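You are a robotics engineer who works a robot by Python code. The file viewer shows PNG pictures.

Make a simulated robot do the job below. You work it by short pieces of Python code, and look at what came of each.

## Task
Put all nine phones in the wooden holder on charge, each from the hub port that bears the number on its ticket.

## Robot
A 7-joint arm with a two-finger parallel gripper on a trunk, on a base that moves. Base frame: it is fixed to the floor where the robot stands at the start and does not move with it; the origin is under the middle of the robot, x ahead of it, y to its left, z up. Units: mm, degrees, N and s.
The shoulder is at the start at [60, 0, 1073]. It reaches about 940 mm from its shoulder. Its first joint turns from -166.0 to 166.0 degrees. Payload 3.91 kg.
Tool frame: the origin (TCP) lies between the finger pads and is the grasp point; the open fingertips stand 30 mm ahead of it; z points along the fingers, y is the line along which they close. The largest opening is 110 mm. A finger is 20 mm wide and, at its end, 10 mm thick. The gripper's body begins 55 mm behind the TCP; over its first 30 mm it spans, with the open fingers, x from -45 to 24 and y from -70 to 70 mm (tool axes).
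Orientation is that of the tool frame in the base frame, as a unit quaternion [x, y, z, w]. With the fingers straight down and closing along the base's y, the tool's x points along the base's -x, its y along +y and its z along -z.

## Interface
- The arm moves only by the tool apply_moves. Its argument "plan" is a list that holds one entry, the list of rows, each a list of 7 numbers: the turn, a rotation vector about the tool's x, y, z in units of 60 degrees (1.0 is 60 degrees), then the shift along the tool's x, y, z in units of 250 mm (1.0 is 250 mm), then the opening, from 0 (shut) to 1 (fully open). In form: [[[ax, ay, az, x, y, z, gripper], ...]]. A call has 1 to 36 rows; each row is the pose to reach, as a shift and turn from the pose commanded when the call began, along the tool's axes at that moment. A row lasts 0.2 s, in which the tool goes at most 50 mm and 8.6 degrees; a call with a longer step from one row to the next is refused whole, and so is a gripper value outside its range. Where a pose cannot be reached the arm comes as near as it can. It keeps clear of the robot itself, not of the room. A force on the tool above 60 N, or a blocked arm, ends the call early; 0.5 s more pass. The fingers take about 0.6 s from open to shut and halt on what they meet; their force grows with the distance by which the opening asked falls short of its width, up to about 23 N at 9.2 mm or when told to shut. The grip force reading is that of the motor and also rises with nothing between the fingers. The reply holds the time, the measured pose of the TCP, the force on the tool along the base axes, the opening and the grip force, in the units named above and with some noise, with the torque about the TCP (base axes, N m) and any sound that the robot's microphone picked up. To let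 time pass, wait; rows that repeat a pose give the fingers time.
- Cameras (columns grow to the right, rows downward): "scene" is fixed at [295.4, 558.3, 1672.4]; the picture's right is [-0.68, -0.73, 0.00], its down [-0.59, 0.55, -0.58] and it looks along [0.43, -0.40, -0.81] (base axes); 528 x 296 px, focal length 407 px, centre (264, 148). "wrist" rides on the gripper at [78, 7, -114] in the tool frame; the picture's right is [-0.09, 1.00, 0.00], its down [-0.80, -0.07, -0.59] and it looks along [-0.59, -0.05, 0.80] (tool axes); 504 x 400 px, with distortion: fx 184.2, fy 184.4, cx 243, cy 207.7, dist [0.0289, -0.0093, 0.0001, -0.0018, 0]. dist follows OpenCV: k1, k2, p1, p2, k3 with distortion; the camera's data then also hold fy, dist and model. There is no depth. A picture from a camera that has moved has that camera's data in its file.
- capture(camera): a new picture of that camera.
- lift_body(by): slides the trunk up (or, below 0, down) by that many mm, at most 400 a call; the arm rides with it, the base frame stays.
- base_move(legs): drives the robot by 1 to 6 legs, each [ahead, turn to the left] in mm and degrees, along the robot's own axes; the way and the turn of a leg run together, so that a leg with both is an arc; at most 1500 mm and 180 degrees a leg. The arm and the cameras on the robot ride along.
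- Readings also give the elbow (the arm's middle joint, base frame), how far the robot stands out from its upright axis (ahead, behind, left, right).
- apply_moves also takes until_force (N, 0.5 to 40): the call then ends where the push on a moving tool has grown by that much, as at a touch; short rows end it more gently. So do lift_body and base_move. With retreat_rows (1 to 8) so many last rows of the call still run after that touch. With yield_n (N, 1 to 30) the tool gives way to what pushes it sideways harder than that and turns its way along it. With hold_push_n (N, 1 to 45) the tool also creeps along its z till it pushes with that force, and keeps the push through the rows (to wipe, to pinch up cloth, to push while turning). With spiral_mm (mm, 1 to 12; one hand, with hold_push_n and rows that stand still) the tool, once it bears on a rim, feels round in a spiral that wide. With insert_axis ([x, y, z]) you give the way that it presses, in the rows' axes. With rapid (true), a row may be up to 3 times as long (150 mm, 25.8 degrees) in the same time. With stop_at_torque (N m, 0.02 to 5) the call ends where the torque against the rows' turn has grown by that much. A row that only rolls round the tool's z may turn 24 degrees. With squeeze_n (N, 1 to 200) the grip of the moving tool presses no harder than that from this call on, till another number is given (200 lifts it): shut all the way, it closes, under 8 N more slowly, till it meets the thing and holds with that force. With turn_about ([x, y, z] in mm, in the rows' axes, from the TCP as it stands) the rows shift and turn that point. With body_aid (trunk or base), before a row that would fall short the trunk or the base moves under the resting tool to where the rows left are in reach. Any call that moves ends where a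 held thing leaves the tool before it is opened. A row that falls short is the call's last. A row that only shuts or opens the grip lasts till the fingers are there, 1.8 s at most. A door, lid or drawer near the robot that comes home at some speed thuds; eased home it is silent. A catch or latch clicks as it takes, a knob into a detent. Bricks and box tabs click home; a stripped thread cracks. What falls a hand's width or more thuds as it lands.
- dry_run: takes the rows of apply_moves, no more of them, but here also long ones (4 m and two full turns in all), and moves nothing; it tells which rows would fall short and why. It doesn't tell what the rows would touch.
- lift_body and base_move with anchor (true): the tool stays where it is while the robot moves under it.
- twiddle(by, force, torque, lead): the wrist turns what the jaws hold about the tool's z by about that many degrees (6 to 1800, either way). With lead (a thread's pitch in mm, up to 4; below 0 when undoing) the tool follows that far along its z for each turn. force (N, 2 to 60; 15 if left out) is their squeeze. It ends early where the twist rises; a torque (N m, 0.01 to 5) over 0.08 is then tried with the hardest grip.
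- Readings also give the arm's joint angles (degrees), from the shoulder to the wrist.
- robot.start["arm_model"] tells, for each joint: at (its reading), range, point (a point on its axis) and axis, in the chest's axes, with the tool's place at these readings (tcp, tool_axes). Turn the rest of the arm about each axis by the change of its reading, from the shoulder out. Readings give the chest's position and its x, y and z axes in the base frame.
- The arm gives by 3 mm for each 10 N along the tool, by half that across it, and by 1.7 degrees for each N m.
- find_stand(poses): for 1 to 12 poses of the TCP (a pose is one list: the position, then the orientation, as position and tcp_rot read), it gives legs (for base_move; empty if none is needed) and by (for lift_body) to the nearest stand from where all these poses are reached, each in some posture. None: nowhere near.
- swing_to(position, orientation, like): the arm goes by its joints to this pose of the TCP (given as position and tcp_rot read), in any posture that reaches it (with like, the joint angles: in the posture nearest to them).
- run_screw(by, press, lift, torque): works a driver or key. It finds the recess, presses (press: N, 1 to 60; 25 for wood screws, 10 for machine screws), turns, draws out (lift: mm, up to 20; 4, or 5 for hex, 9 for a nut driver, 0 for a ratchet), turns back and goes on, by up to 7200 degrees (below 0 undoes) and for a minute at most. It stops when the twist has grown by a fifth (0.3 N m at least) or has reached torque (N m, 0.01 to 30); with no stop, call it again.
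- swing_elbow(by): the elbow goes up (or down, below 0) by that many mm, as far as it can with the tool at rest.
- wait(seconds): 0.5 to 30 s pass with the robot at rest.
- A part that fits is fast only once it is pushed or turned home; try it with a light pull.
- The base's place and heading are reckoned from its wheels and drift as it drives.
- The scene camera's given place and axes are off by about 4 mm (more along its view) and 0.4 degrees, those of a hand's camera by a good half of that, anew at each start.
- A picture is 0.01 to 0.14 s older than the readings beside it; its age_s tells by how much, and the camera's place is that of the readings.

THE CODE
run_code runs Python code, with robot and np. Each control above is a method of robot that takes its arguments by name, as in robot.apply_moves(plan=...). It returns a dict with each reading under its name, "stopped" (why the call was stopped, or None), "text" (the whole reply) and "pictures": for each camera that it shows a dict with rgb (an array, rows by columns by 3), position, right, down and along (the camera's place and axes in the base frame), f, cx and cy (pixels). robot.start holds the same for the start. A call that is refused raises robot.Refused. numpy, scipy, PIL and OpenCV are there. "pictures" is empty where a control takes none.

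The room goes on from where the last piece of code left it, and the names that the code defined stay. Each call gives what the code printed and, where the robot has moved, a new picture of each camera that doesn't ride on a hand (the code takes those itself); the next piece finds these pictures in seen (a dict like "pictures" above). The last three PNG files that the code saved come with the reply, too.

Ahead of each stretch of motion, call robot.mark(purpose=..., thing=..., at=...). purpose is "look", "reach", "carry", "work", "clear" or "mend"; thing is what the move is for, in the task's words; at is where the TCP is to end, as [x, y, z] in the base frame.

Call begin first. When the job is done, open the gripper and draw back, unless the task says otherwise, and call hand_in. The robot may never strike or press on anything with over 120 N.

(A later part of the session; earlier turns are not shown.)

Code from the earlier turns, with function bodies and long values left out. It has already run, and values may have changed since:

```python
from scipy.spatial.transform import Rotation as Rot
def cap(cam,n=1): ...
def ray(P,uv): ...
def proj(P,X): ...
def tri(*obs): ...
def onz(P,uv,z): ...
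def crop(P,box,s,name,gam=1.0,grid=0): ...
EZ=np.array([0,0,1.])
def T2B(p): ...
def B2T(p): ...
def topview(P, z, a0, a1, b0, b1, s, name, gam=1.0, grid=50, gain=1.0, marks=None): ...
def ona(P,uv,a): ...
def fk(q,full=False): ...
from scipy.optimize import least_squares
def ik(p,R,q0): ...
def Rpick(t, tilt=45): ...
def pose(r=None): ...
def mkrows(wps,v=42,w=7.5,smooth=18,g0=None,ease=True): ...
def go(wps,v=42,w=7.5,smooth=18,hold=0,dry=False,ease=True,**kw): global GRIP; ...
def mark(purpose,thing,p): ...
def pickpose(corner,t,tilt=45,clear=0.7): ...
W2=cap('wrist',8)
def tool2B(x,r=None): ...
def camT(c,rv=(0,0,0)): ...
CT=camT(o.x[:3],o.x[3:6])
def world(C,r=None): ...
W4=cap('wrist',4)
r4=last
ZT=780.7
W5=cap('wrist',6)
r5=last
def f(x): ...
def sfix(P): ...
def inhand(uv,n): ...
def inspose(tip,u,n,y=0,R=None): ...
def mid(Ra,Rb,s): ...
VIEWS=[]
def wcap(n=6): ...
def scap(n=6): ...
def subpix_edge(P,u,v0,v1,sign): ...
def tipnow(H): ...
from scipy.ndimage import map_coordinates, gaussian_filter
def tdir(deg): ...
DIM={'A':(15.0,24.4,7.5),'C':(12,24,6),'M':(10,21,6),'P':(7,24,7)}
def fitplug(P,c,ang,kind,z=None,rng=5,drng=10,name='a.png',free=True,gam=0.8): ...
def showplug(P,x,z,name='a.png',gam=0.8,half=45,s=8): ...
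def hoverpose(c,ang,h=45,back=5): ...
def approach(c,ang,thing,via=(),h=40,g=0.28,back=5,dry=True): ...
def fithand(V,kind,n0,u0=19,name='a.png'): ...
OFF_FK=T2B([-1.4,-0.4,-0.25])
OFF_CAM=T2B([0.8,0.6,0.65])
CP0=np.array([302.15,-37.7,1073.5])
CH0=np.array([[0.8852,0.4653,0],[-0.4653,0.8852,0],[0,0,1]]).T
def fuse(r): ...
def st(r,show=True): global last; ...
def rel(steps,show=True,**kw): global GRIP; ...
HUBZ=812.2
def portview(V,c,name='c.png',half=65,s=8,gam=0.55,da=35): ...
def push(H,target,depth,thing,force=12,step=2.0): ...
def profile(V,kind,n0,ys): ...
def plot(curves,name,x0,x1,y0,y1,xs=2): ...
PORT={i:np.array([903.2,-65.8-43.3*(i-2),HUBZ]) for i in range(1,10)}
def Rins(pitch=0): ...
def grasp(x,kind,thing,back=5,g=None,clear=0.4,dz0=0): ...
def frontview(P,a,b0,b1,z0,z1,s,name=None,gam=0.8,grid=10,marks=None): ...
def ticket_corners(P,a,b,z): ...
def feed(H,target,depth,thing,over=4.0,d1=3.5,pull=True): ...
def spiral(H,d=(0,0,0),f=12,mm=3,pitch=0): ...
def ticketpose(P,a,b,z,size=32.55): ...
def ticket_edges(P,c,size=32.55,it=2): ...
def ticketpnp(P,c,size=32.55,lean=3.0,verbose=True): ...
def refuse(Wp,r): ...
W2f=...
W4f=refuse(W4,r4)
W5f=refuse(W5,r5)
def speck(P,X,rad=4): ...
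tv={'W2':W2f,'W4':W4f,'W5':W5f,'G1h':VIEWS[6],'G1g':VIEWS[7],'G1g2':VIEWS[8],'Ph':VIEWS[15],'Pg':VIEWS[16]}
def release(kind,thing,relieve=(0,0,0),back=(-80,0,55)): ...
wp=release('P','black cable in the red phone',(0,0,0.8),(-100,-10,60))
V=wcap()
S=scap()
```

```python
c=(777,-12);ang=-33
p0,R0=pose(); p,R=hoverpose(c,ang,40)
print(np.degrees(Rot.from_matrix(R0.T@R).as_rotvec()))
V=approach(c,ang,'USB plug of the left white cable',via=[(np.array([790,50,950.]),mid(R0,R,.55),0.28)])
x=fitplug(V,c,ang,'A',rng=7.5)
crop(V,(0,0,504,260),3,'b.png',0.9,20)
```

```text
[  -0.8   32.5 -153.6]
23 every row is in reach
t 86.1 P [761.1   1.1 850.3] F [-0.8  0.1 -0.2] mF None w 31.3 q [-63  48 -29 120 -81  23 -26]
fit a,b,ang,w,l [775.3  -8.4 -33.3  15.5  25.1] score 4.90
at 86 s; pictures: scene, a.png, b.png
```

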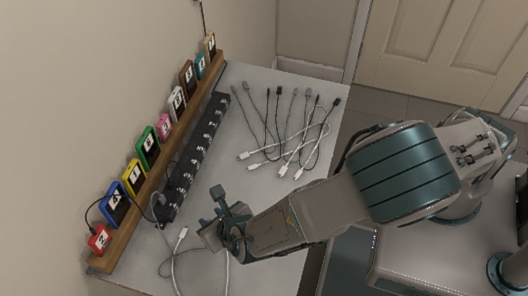

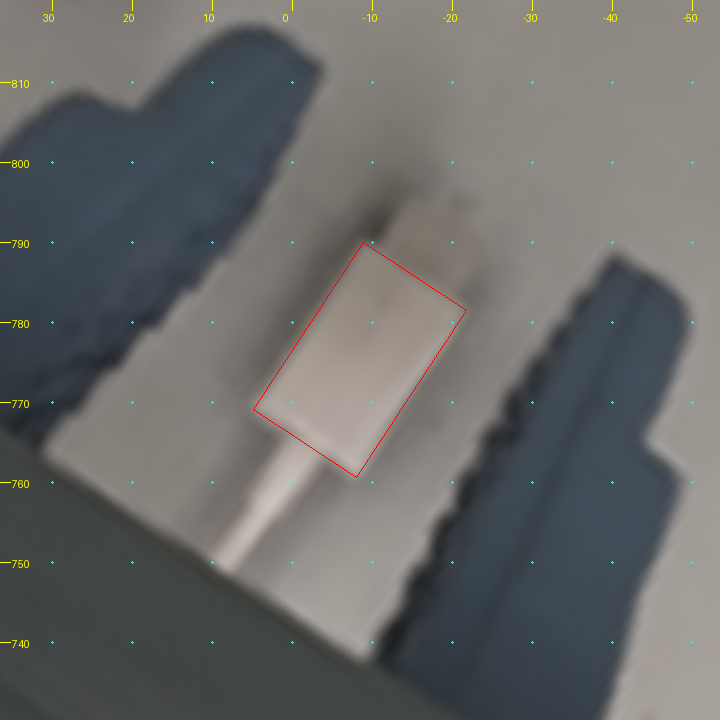

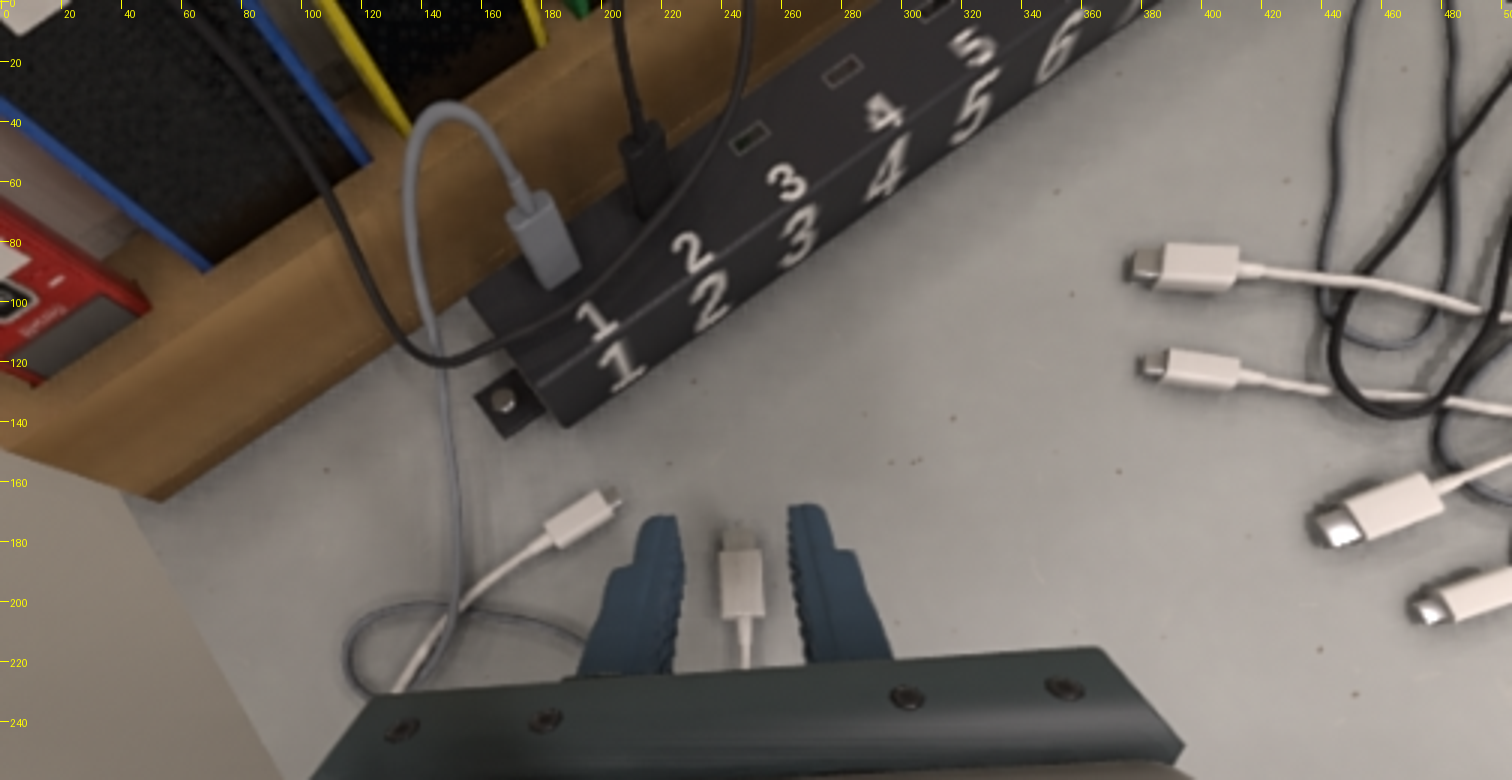

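```python
V=grasp(x,'A','USB plug of the left white cable',back=5.5)
n0=ZT+3.75-pose()[0][2]; print('n',n0); fithand(V,'A',n0)
plot([(nm,*profile(Q,'A',-25,[-5,-4.5,-4,4,4.5,5])) for nm,Q in [('black table',W5),('grey table',VIEWS[8]),('white',V)]],'b.png',-4,46,0,200)
```

```text
t 86.9 P [760.4   2.5 813.8] F [-0.4  0.6  0.1] mF None w 26.0 q [-64  54 -29 119 -85  21 -16]
t 87.5 P [757.9   1.7 810.4] F [-0.1  0.  -0.4] mF None w 21.2 q [-64  55 -29 119 -86  21 -15]
height over contact 1.4, fz -0.4, up -0.6
t 88.4 P [758.5   2.1 810.1] F [ 0.6 -0.6  0.3] mF [-0.5 -0.2  0.6] w 15.0 q [-64  55 -29 119 -86  21 -15]
n -25.660718488399198
at 88 s; pictures: scene, a.png, b.png
```

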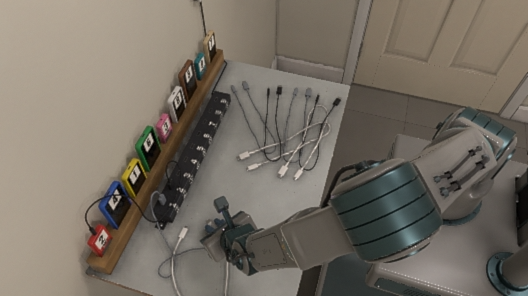

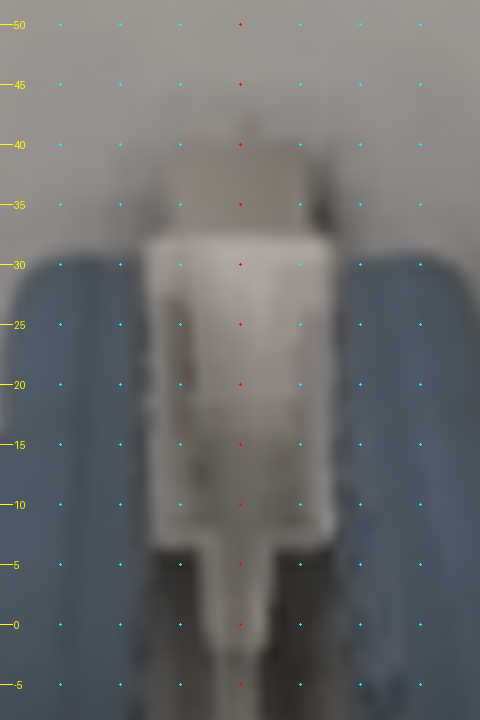

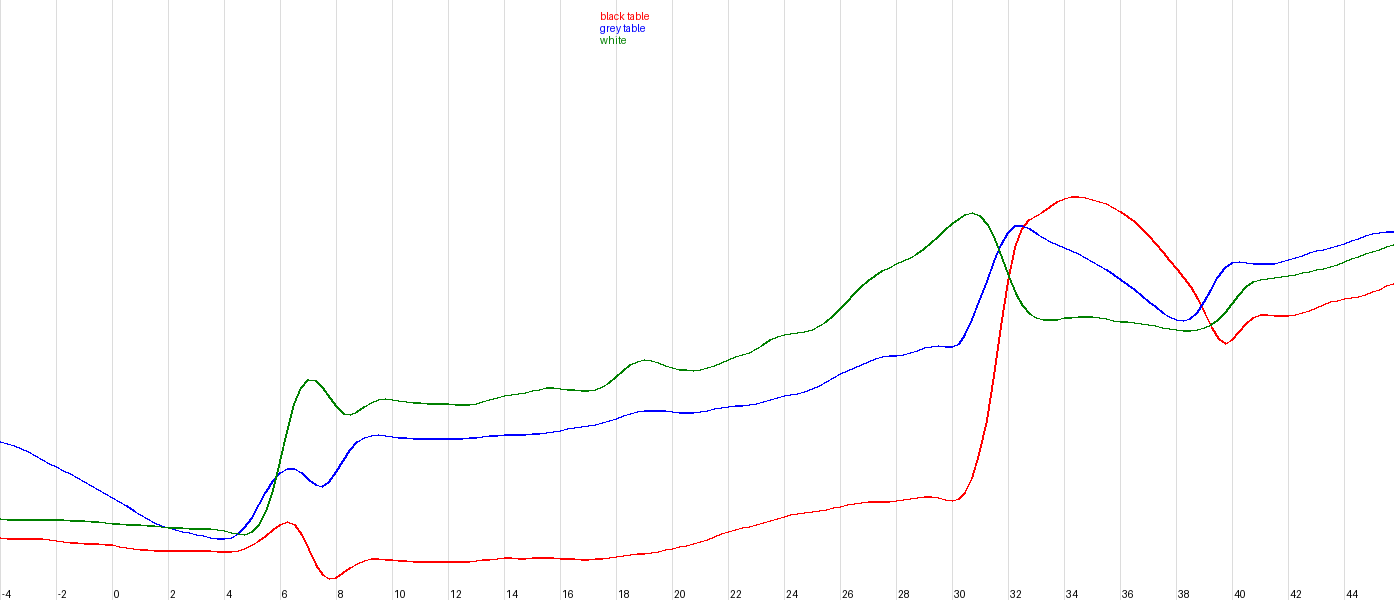

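```python
def carry(H,target,thing,via,gap=10,pitch=0,v=40,w=7.5,pre=(-14,0,26)):
    """via: list of (pos, fraction of the turn)"""
    p0,R0=pose(); p,R=inspose(np.array(target)+[0,0,gap],H[0],H[2],H[1],R=Rins(pitch))
    wp=[(np.array(q,float),mid(R0,R,s),0) for q,s in via]+[(p+pre,R,0),(p,R,0)]
    r=go(wp,dry=True,v=v,w=w)
    if 'every row is in reach' not in r['text']: raise RuntimeError('not in reach')
    mark('carry',thing,p); go(wp,v=v,w=w); print('tip',tipnow(H)); return wcap(8)
H=(40.6,0,-25.7)
p0,R0=pose()
V=carry(H,PORT[4],'USB plug of the white cable to hub port 4',[(p0+[5,-5,45],0.03),((800,-90,905),0.55)],pitch=2)
crop(V,(0,0,504,260),3,'a.png',0.8,20)
portview(V,PORT[4])
plot([(nm,*profile(Q,'A',-25,[-5,-4.5,-4,4,4.5,5])) for nm,Q in [('black hub',VIEWS[0]),('grey hover',VIEWS[9]),('white',V)]],'b.png',-4,46,0,200)
```

```text
24 every row is in reach
t 93.6 P [ 878.7 -153.2  861.4] F [ 0.3 -0.3 -1.6] mF None w 15.0 q [-35  50 -38 119 -32 -30  53]
tip [ 902.8 -153.   819.9]
at 94 s; pictures: scene, a.png, c.png, b.png
```

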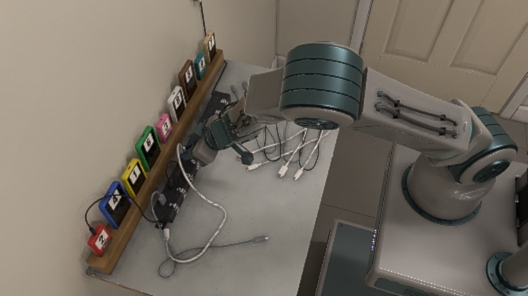

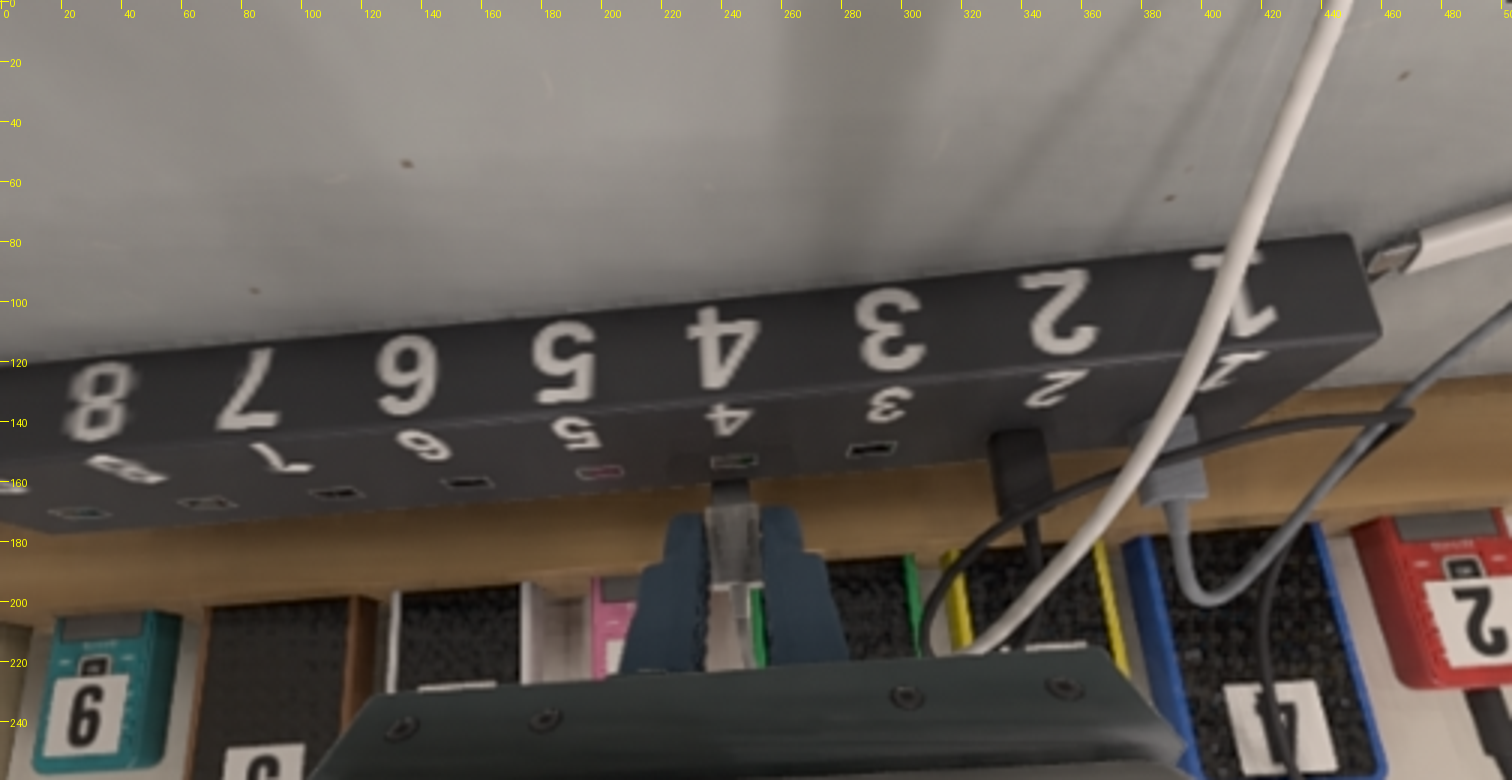

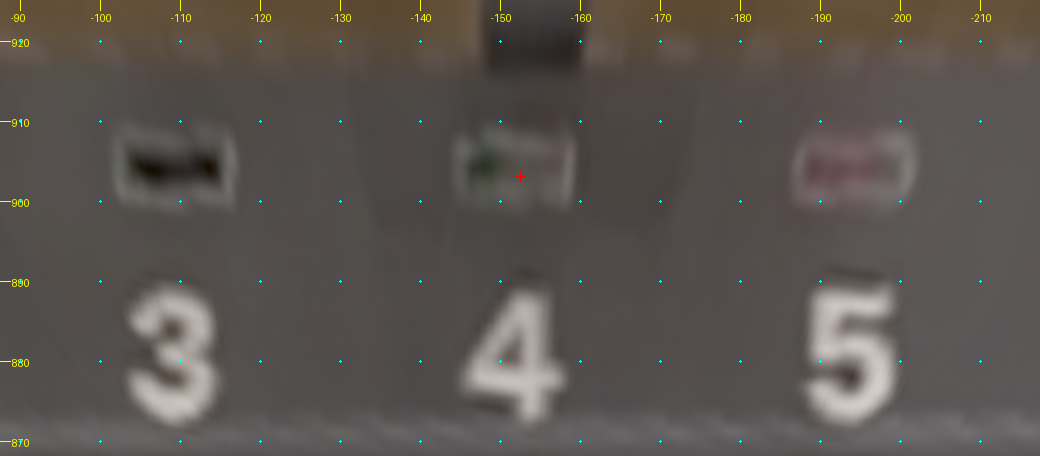

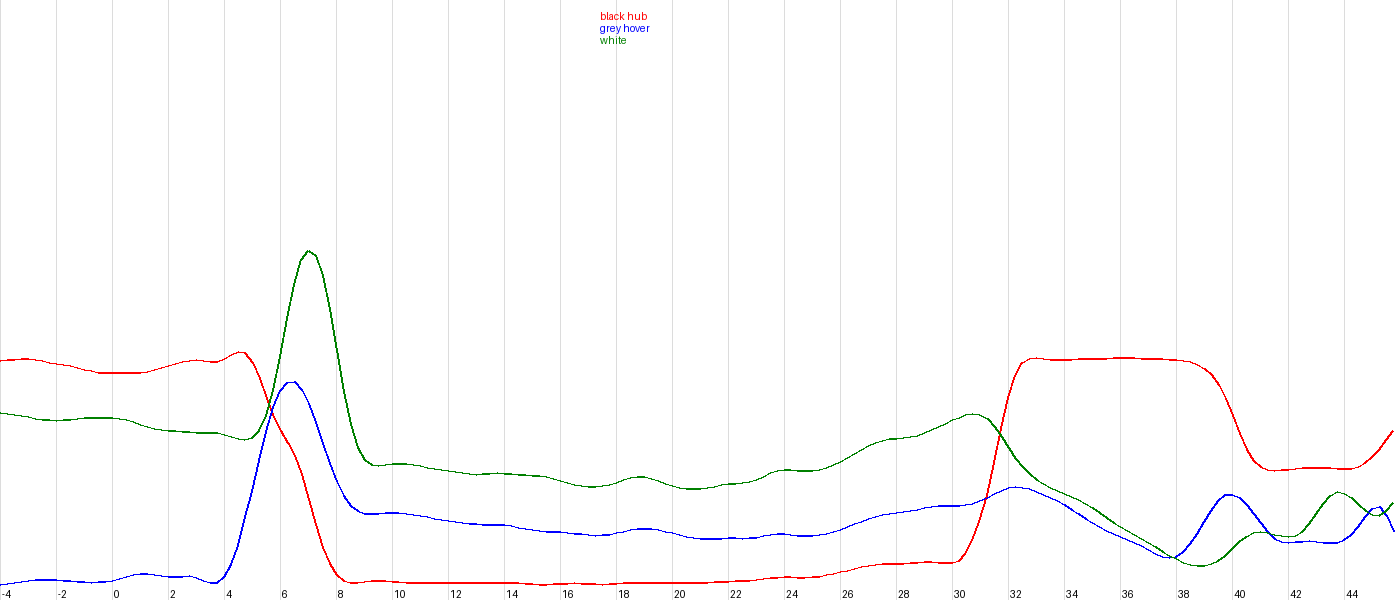

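```python
H=(40.7,0,-26.2)
ok=feed(H,[902.9,-151.8,HUBZ],8.8,'USB plug into hub port 4')
V=wcap(); crop(V,(175,115,320,215),8,'a.png',0.6,5)
```

```text
t 94.8 P [ 877.9 -151.7  853.3] F [-0.   1.   3.6] mF None w 15.0 q [-35  51 -38 118 -31 -31  53]
stage 1 tip [ 902.6 -151.5  811.7] depth 0.5
BLOCKED at the rim
at 95 s; pictures: scene, a.png
```

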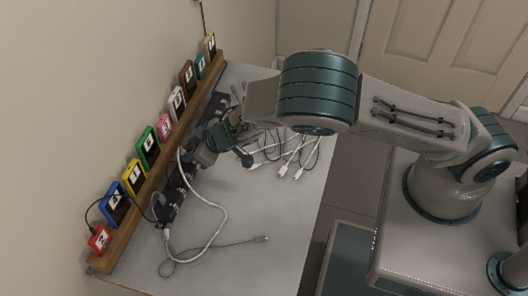

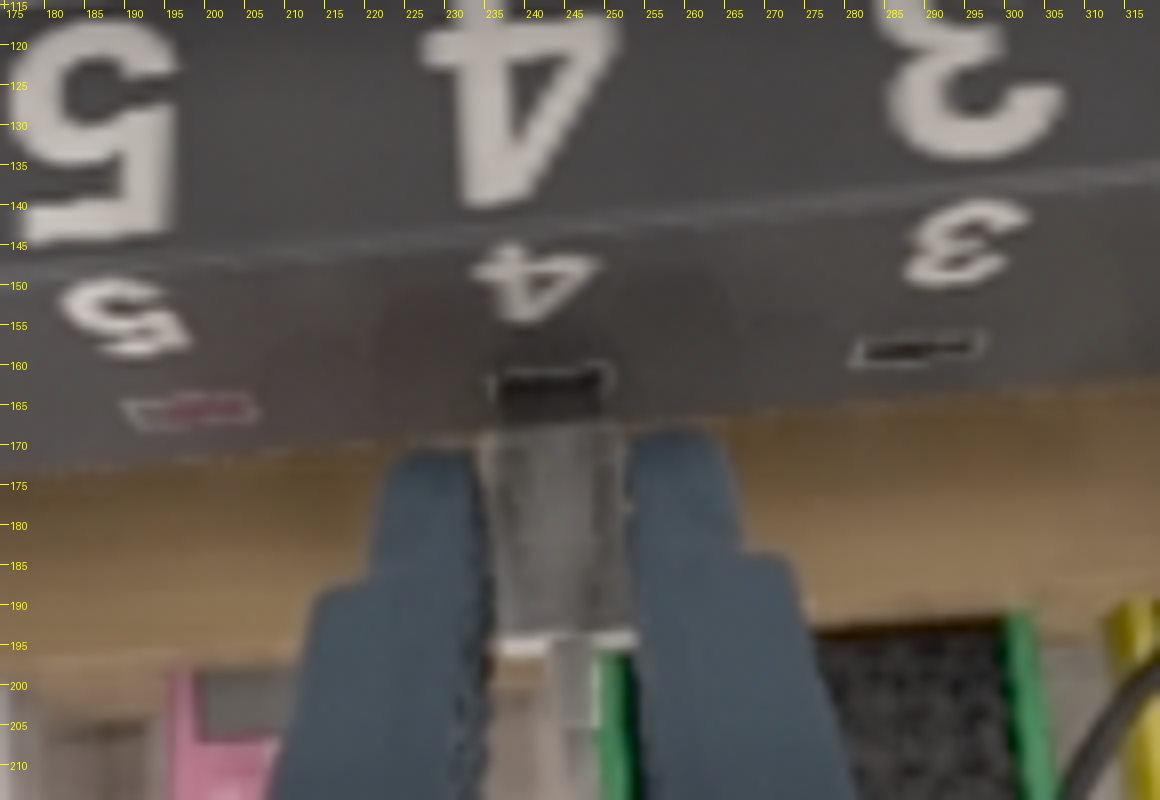

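```python
def press(H,target,dz,lat=(0,0,0)):
    zs=np.linspace(0,dz,max(2,int(np.ceil(dz/2.5)))+1)[1:]
    steps=[(np.array(lat)*z/dz+[-0.1*z,0,-z],0) for z in zs]; r=rel(steps+[steps[-1]]*2)
    t=tipnow(H); print('pressed: tip',t,'depth %.1f'%(target[2]-t[2])); return r
press(H,PORT[4],10.5)
V=wcap(); crop(V,(175,115,320,215),8,'a.png',0.6,5)
```

```text
t 96.4 P [ 877.4 -151.7  844.4] F [-1.4  0.4 10.6] mF [-0.7  1.   9.6] w 14.9 q [-36  53 -38 118 -28 -33  52]
    ['heard: snap']
pressed: tip [ 902.7 -151.5  803.2] depth 9.0
at 96 s; pictures: scene, a.png
```

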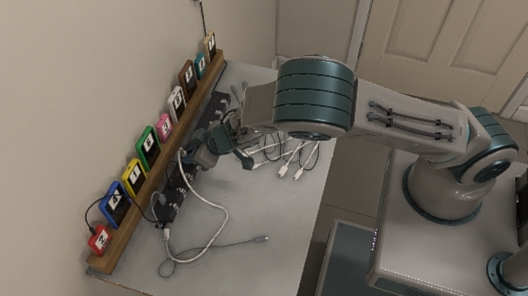

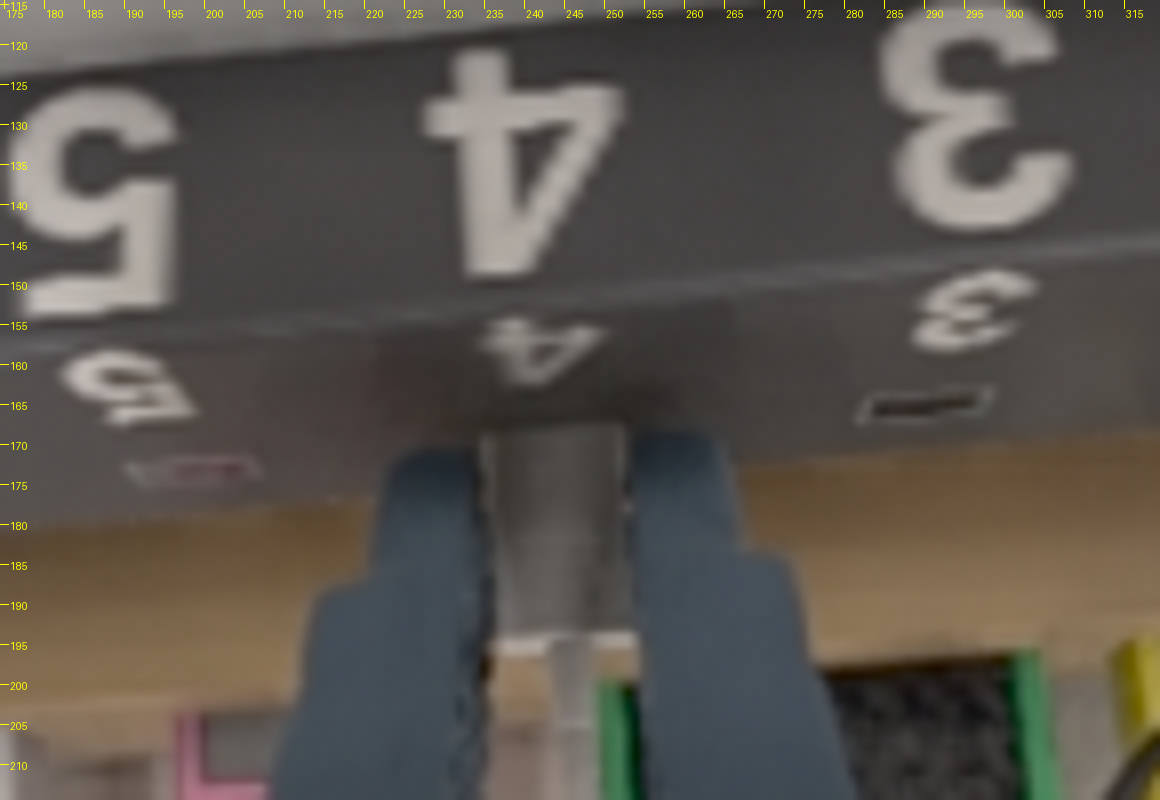

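```python
def tug(H,thing,k=2.4,f=2.2):
    F=B2T(last.get('mean force',last['contact_force'])); z0=tipnow(H)[2]; dz=(F[2]+f)/k
    mark('work','light pull on '+thing,pose()[0]+[0,0,0.5]); d=np.array([0.1*dz,0,dz])
    r=rel([(d*.6,0),(d,0),(d,0),(d,0)]); print('pull: rose %.1f'%(tipnow(H)[2]-z0)); return B2T(r.get('mean force',r['contact_force']))
F=tug(H,'the USB plug in port 4')
if F[2]<-0.8:
    wp=release('A','white cable in port 4',(0,0,F[2]/3),(-85,0,60)); go(wp,v=34)
    V=wcap(); crop(V,(0,0,504,260),3,'a.png',0.8,20)
    S=scap(10); topview(S,785,620,980,-220,180,3.5,'b.png',grid=20)
```

```text
t 97.2 P [ 877.4 -151.8  844.9] F [-0.1  2.7  0.8] mF [-0.3  1.5  0.2] w 14.9 q [-35  52 -38 118 -30 -32  52]
pull: rose 0.1
at 97 s; pictures: scene
```

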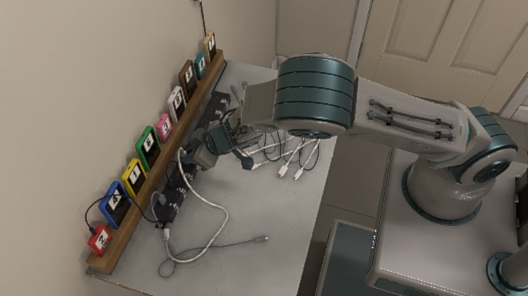

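```python
z0=tipnow(H)[2]
r=rel([((0,0.3,1.4),0)]*3); F=B2T(r['mean force']); print(tipnow(H)[2]-z0)
if F[2]<-1 and tipnow(H)[2]-z0<0.9:
    wp=release('A','white cable in port 4',(0,0,F[2]/2.5),(-85,0,60)); go(wp,v=34)
    V=wcap(); crop(V,(0,0,504,260),3,'a.png',0.8,20)
    S=scap(10); topview(S,785,620,980,-220,180,3.5,'b.png',grid=20)
```

```text
t 97.9 P [ 877.3 -151.1  844.5] F [-0.4  1.4 -3.5] mF [-0.6  0.8 -2.4] w 14.9 q [-35  52 -38 118 -30 -32  52]
-0.37638565924567047
t 100.1 P [ 793.7 -152.6  906.2] F [ 0.6 -0.9 -0.8] mF None w 29.1 q [-44  39 -44 135 -28 -33  46]
at 100 s; pictures: scene, a.png, b.png
```

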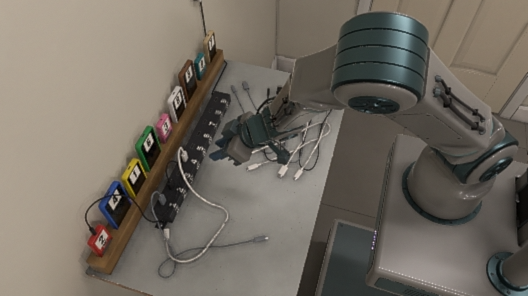

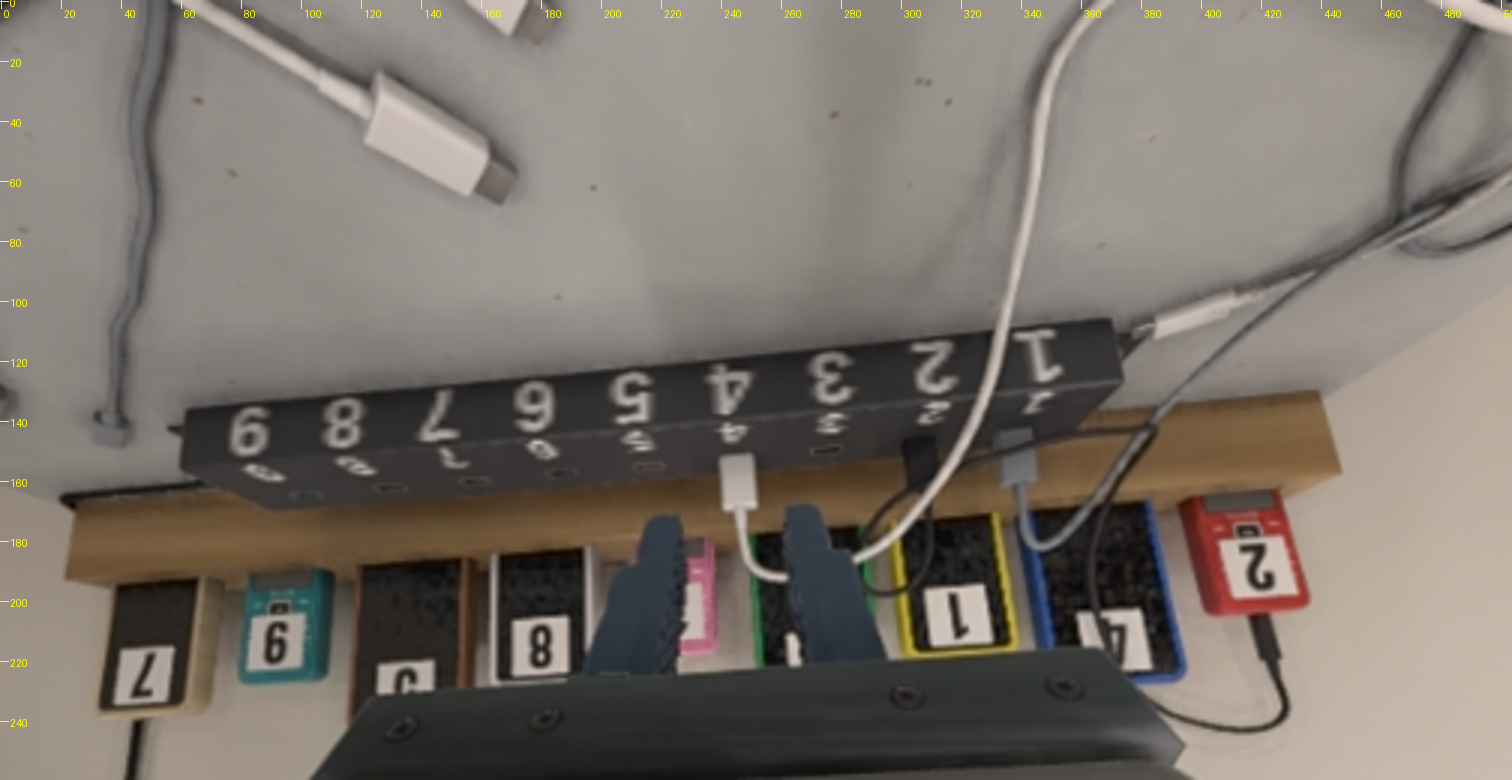

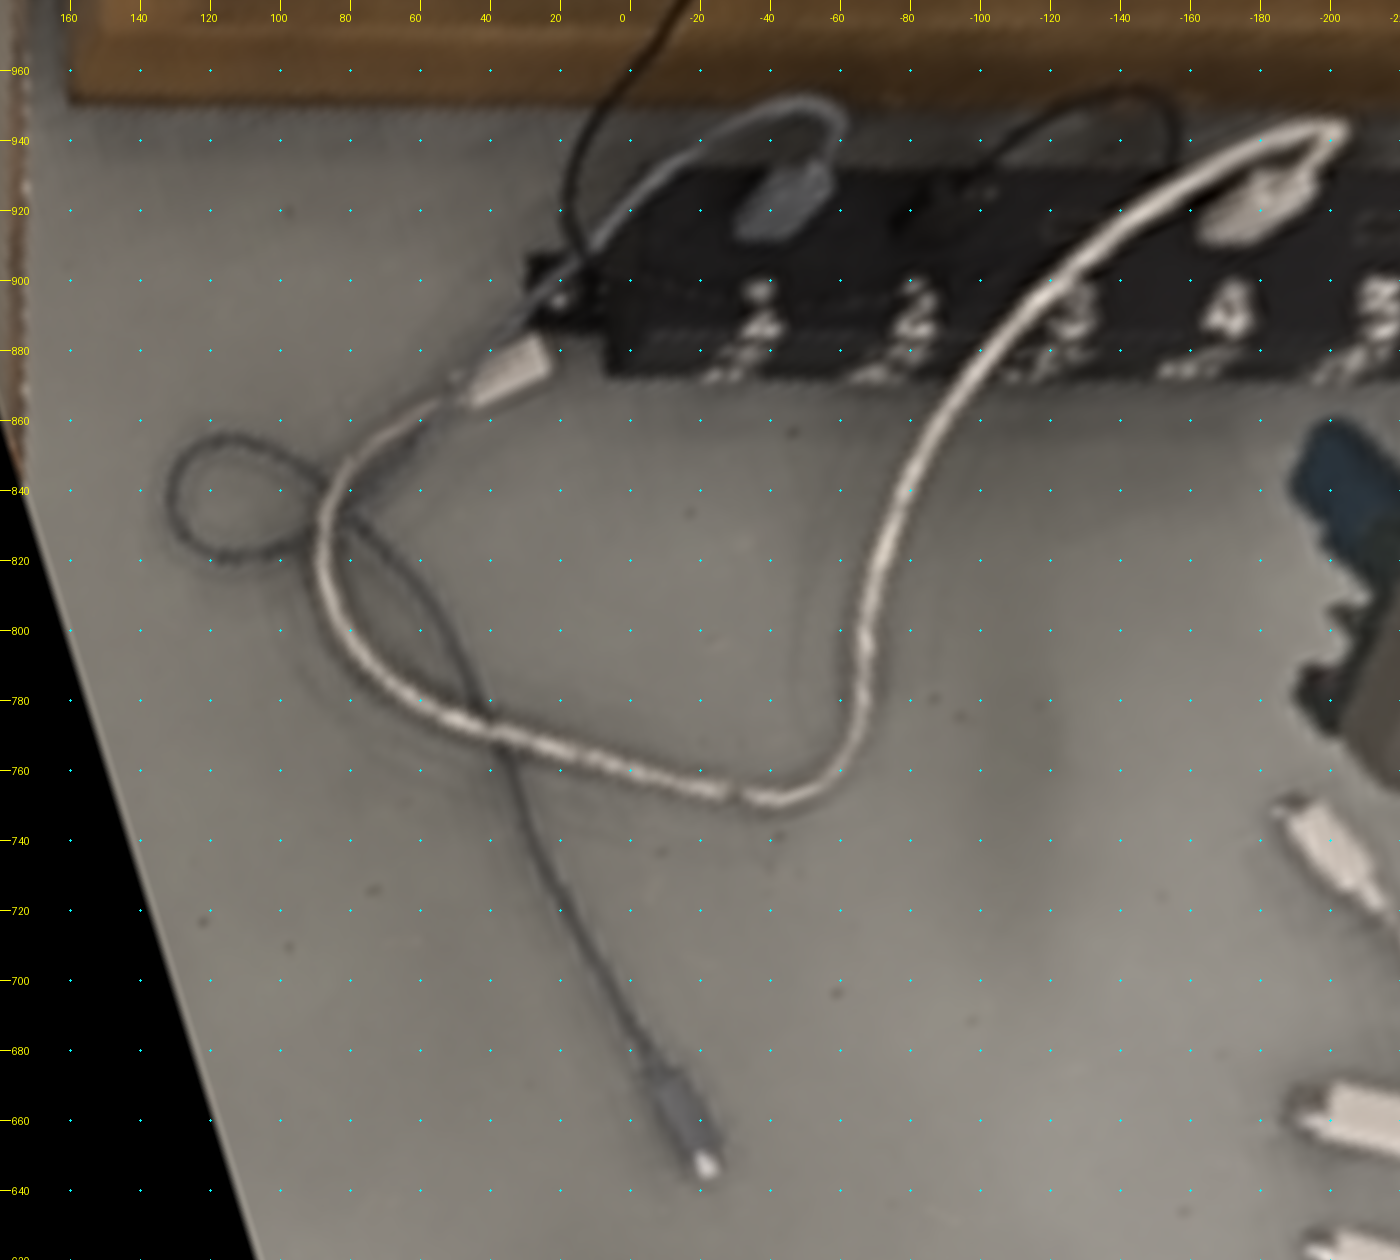

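```python
VA=VIEWS[-1]; VB=VIEWS[-3]
crop(VA,(330,40,504,200),8,'a.png',0.8,10)
crop(S,(135,180,215,285),12,'b.png',0.8,5)
def curve3d(P1,pts1,P2,pts2):
    pts2=np.array(pts2,float); dense=np.concatenate([np.linspace(pts2[i],pts2[i+1],30) for i in range(len(pts2)-1)])
    for uv in pts1:
        best=None
        for q in dense:
            X,e=tri((P1,uv),(P2,q)); s=np.abs(e).sum()
            if B2T(X)[2]>765 and (best is None or s<best[0]): best=(s,B2T(X))
        print(uv,best[1],round(best[0],1))
curve3d(VA,[(350,182),(365,168),(385,140),(405,118),(425,100),(440,89),(470,71)],S,[(159,196),(156,191),(152,192),(149,198),(148,207),(150,217),(154,227),(160,237),(166,247),(169,256),(170,265),(168,274)])
```

```text
(350, 182) [916.6  -9.4 865. ] 0.0
(365, 168) [915.2  13.1 846.9] 0.3
(385, 140) [900.1  35.3 815.9] 0.4
(405, 118) [881.4  50.3 798.5] 0.2
(425, 100) [865.1  62.5 788.3] 0.5
(440, 89) [855.6  71.2 783.8] 0.2
(470, 71) [841.5  90.7 776.9] 0.2
at 100 s; pictures: a.png, b.png
```

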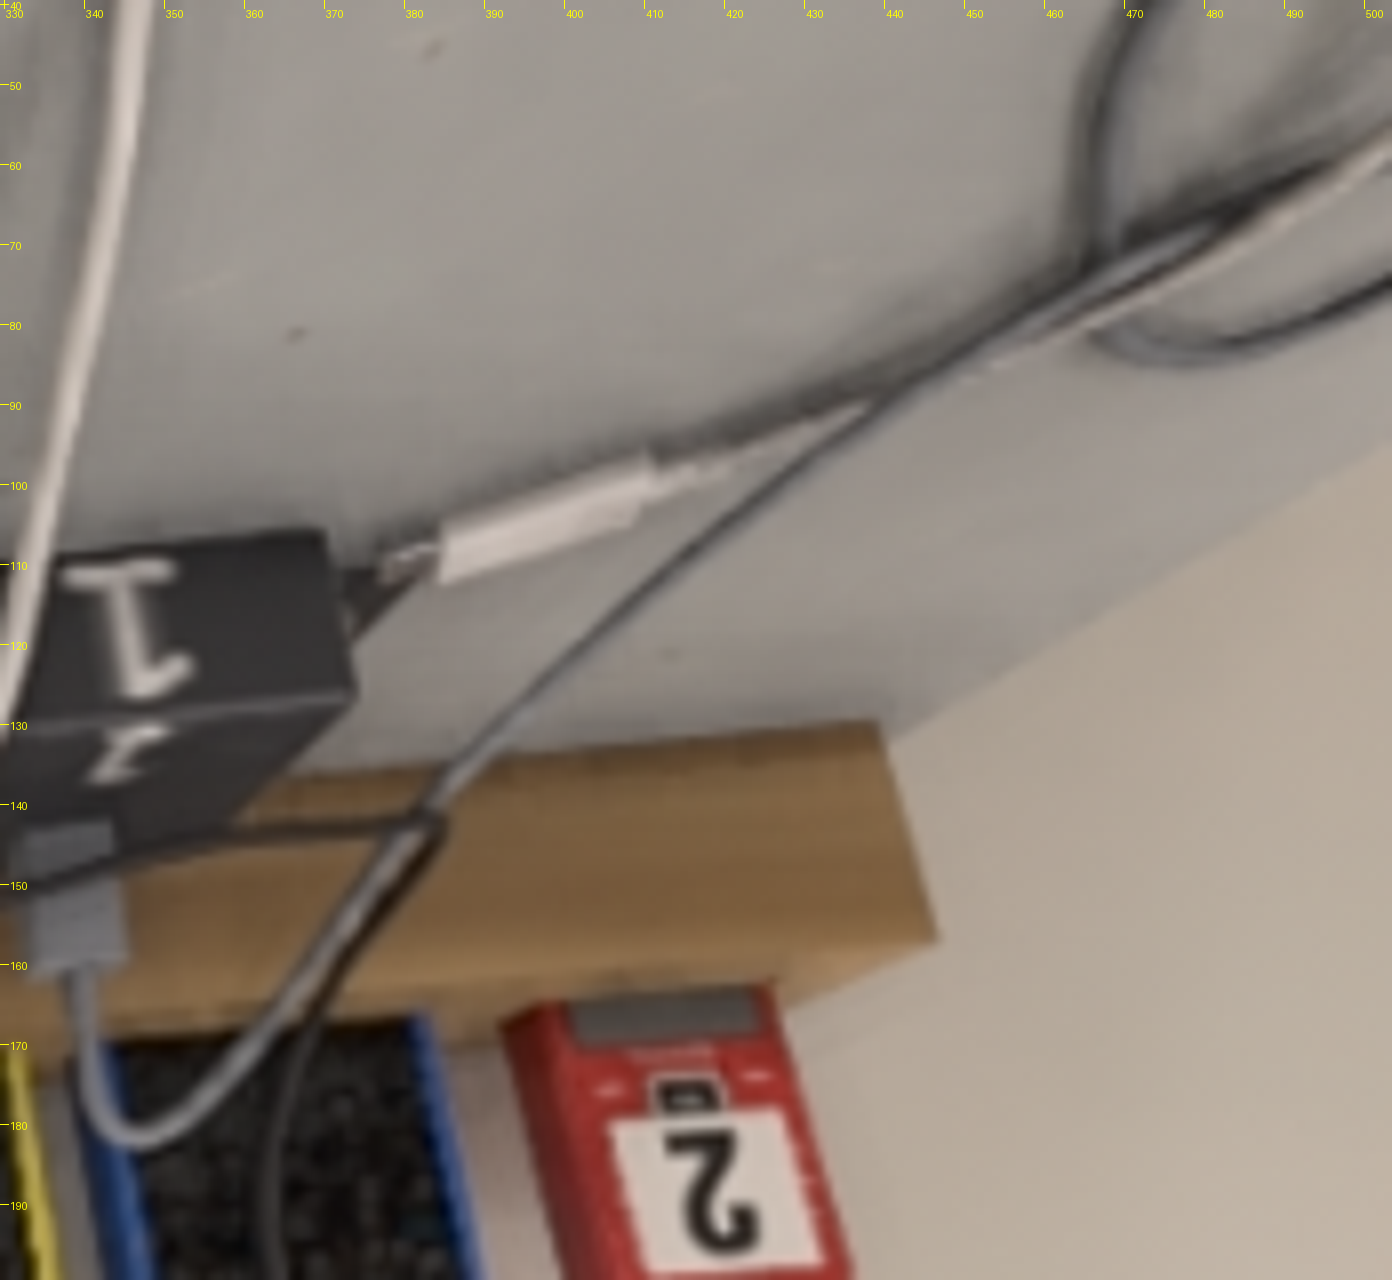

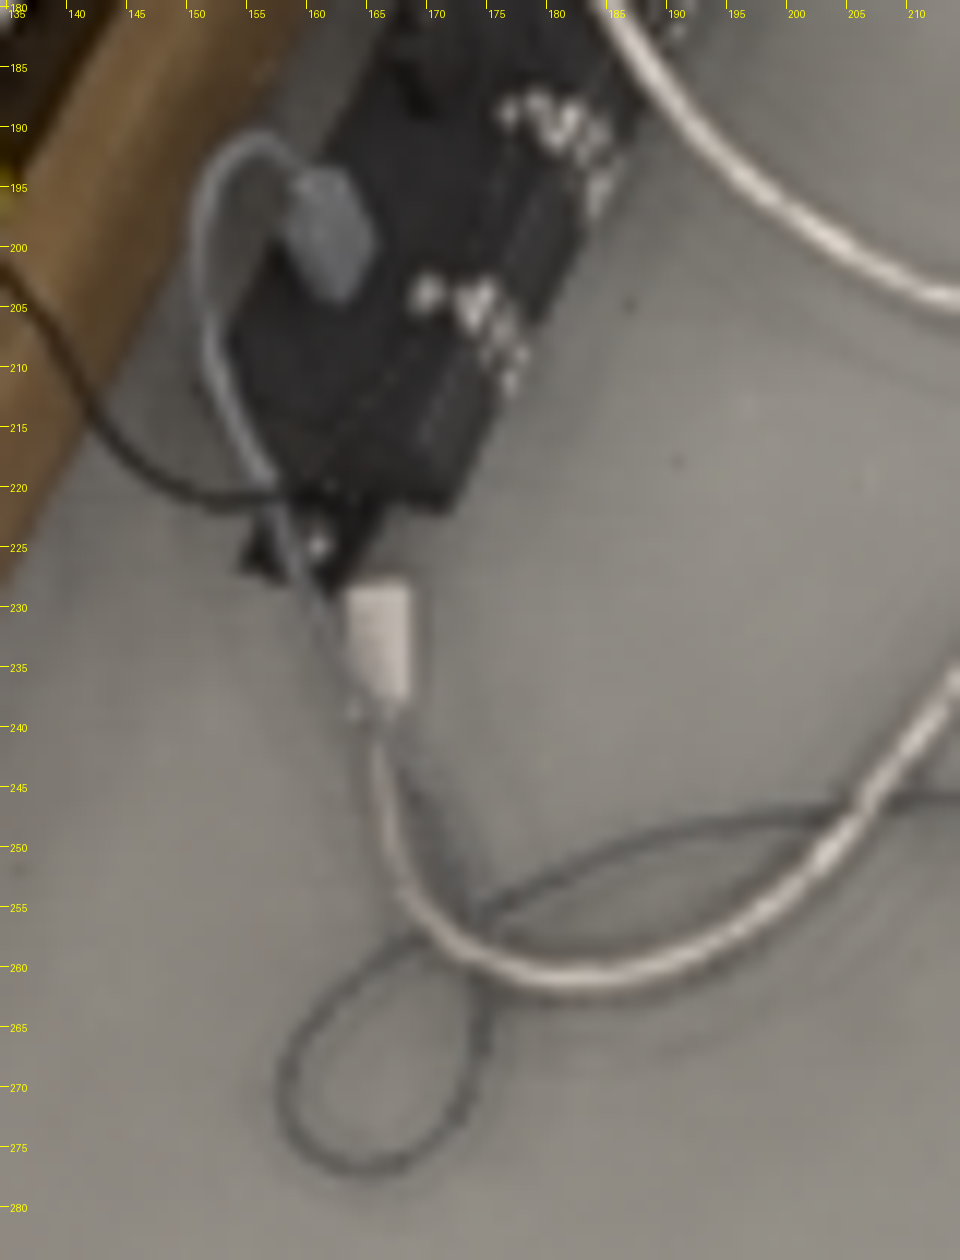

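```python
c=np.array([871,37.]);ang=-65
p0,R0=pose(); p,R=hoverpose(c,ang,40)
side=np.cross(EZ,tdir(ang))
V=approach(c-side[:2]*10,ang,'small plug of the left white cable',via=[(np.array([790,-30,935.]),mid(R0,R,.5),0.22)],g=0.2,h=35)
x=fitplug(V,c,ang,'C',rng=7.5)
crop(V,(100,40,400,260),5,'b.png',0.9,20)
```

```text
21 every row is in reach
t 104.6 P [853.9  50.5 842.4] F [-1.1 -0.7 -0.5] mF None w 23.4 q [-31  61  10  79 -59  68 -42]
fit a,b,ang,w,l [870.8  39.7 -66.5  10.7  25.4] score 4.83
at 105 s; pictures: scene, a.png, b.png
```

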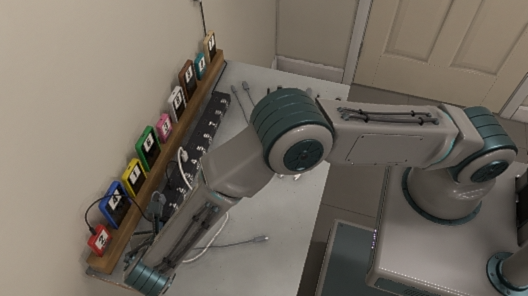

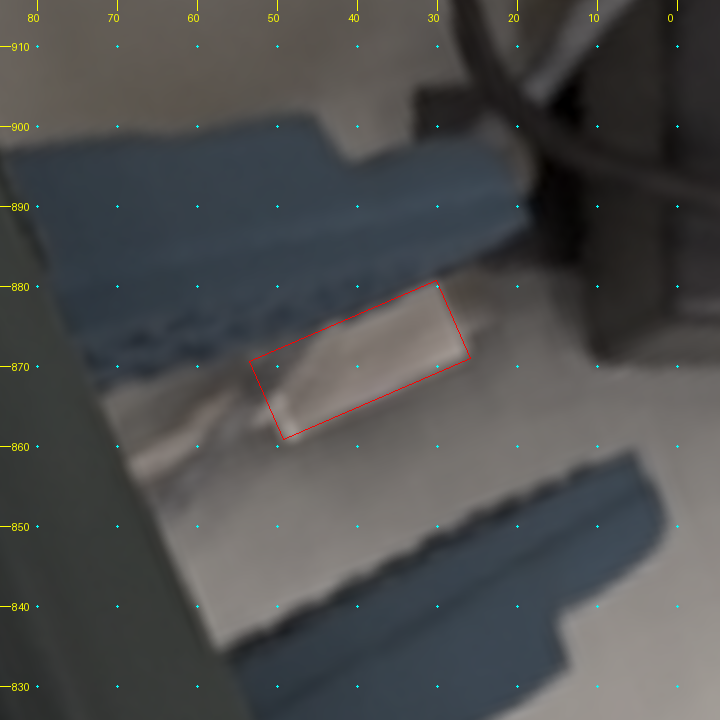

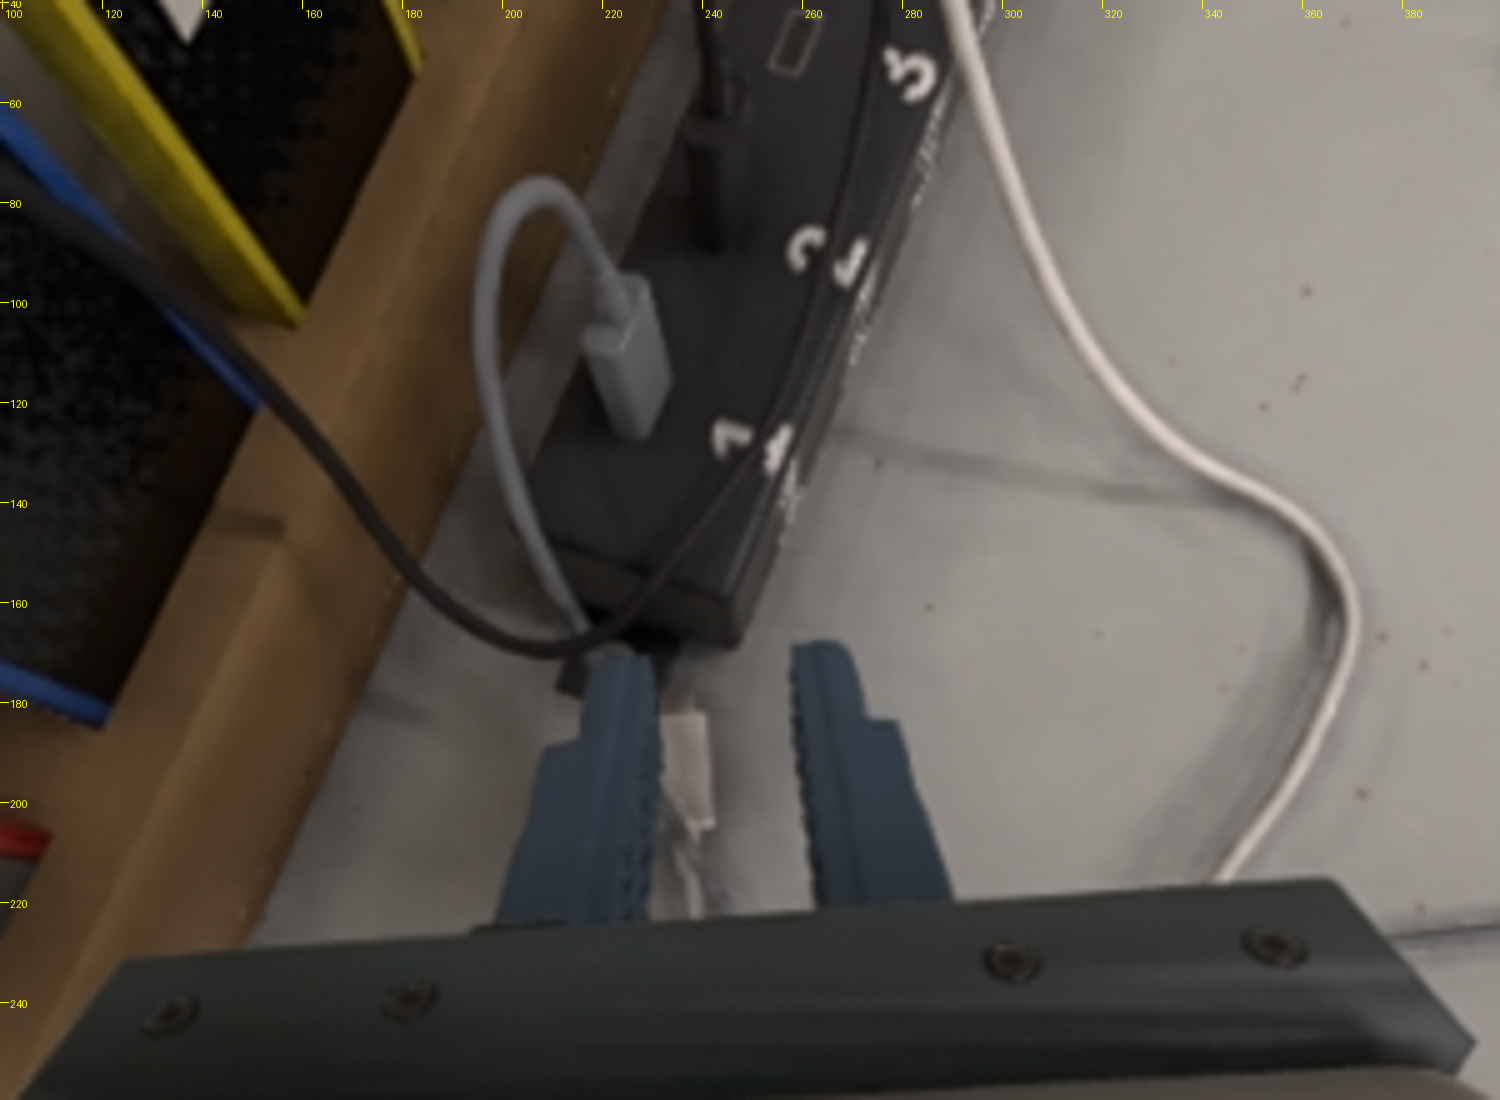

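```python
DIM['C']=(11,25,6.5)
def atplug(x,k,s,h,dyaw=0):
    t=tdir(x[2]);sd=np.cross(EZ,t); c=np.array([x[0],x[1],0])+k*t+s*sd
    return hoverpose(c,x[2]+dyaw,h,0)
wp=[(*atplug(x,-13,12,35,6),0.14),(*atplug(x,-8,35,24,12),0.13),(*atplug(x,2,34,9.5,12),0.13),(*atplug(x,1,10,9,4),0.15),(*atplug(x,-2,-1,9),0.17)]
go(wp,v=18,smooth=10,dry=True)
mark('reach','small plug of the left white cable',wp[-1][0])
go(wp,v=18,smooth=10)
V=wcap(); crop(V,(170,100,320,240),8,'b.png',0.8,10)
x2=fitplug(V,x[:2],x[2],'C',rng=2.5,drng=5)
```

```text
7 every row is in reach
t 106.9 P [862.3  54.6 818. ] F [ 0.4  0.3 -0.4] mF None w 18.2 q [-32  65   9  74 -58  69 -42]
fit a,b,ang,w,l [870.5  39.1 -57.8  12.2  25.6] score 5.80
at 107 s; pictures: scene, b.png, a.png
```

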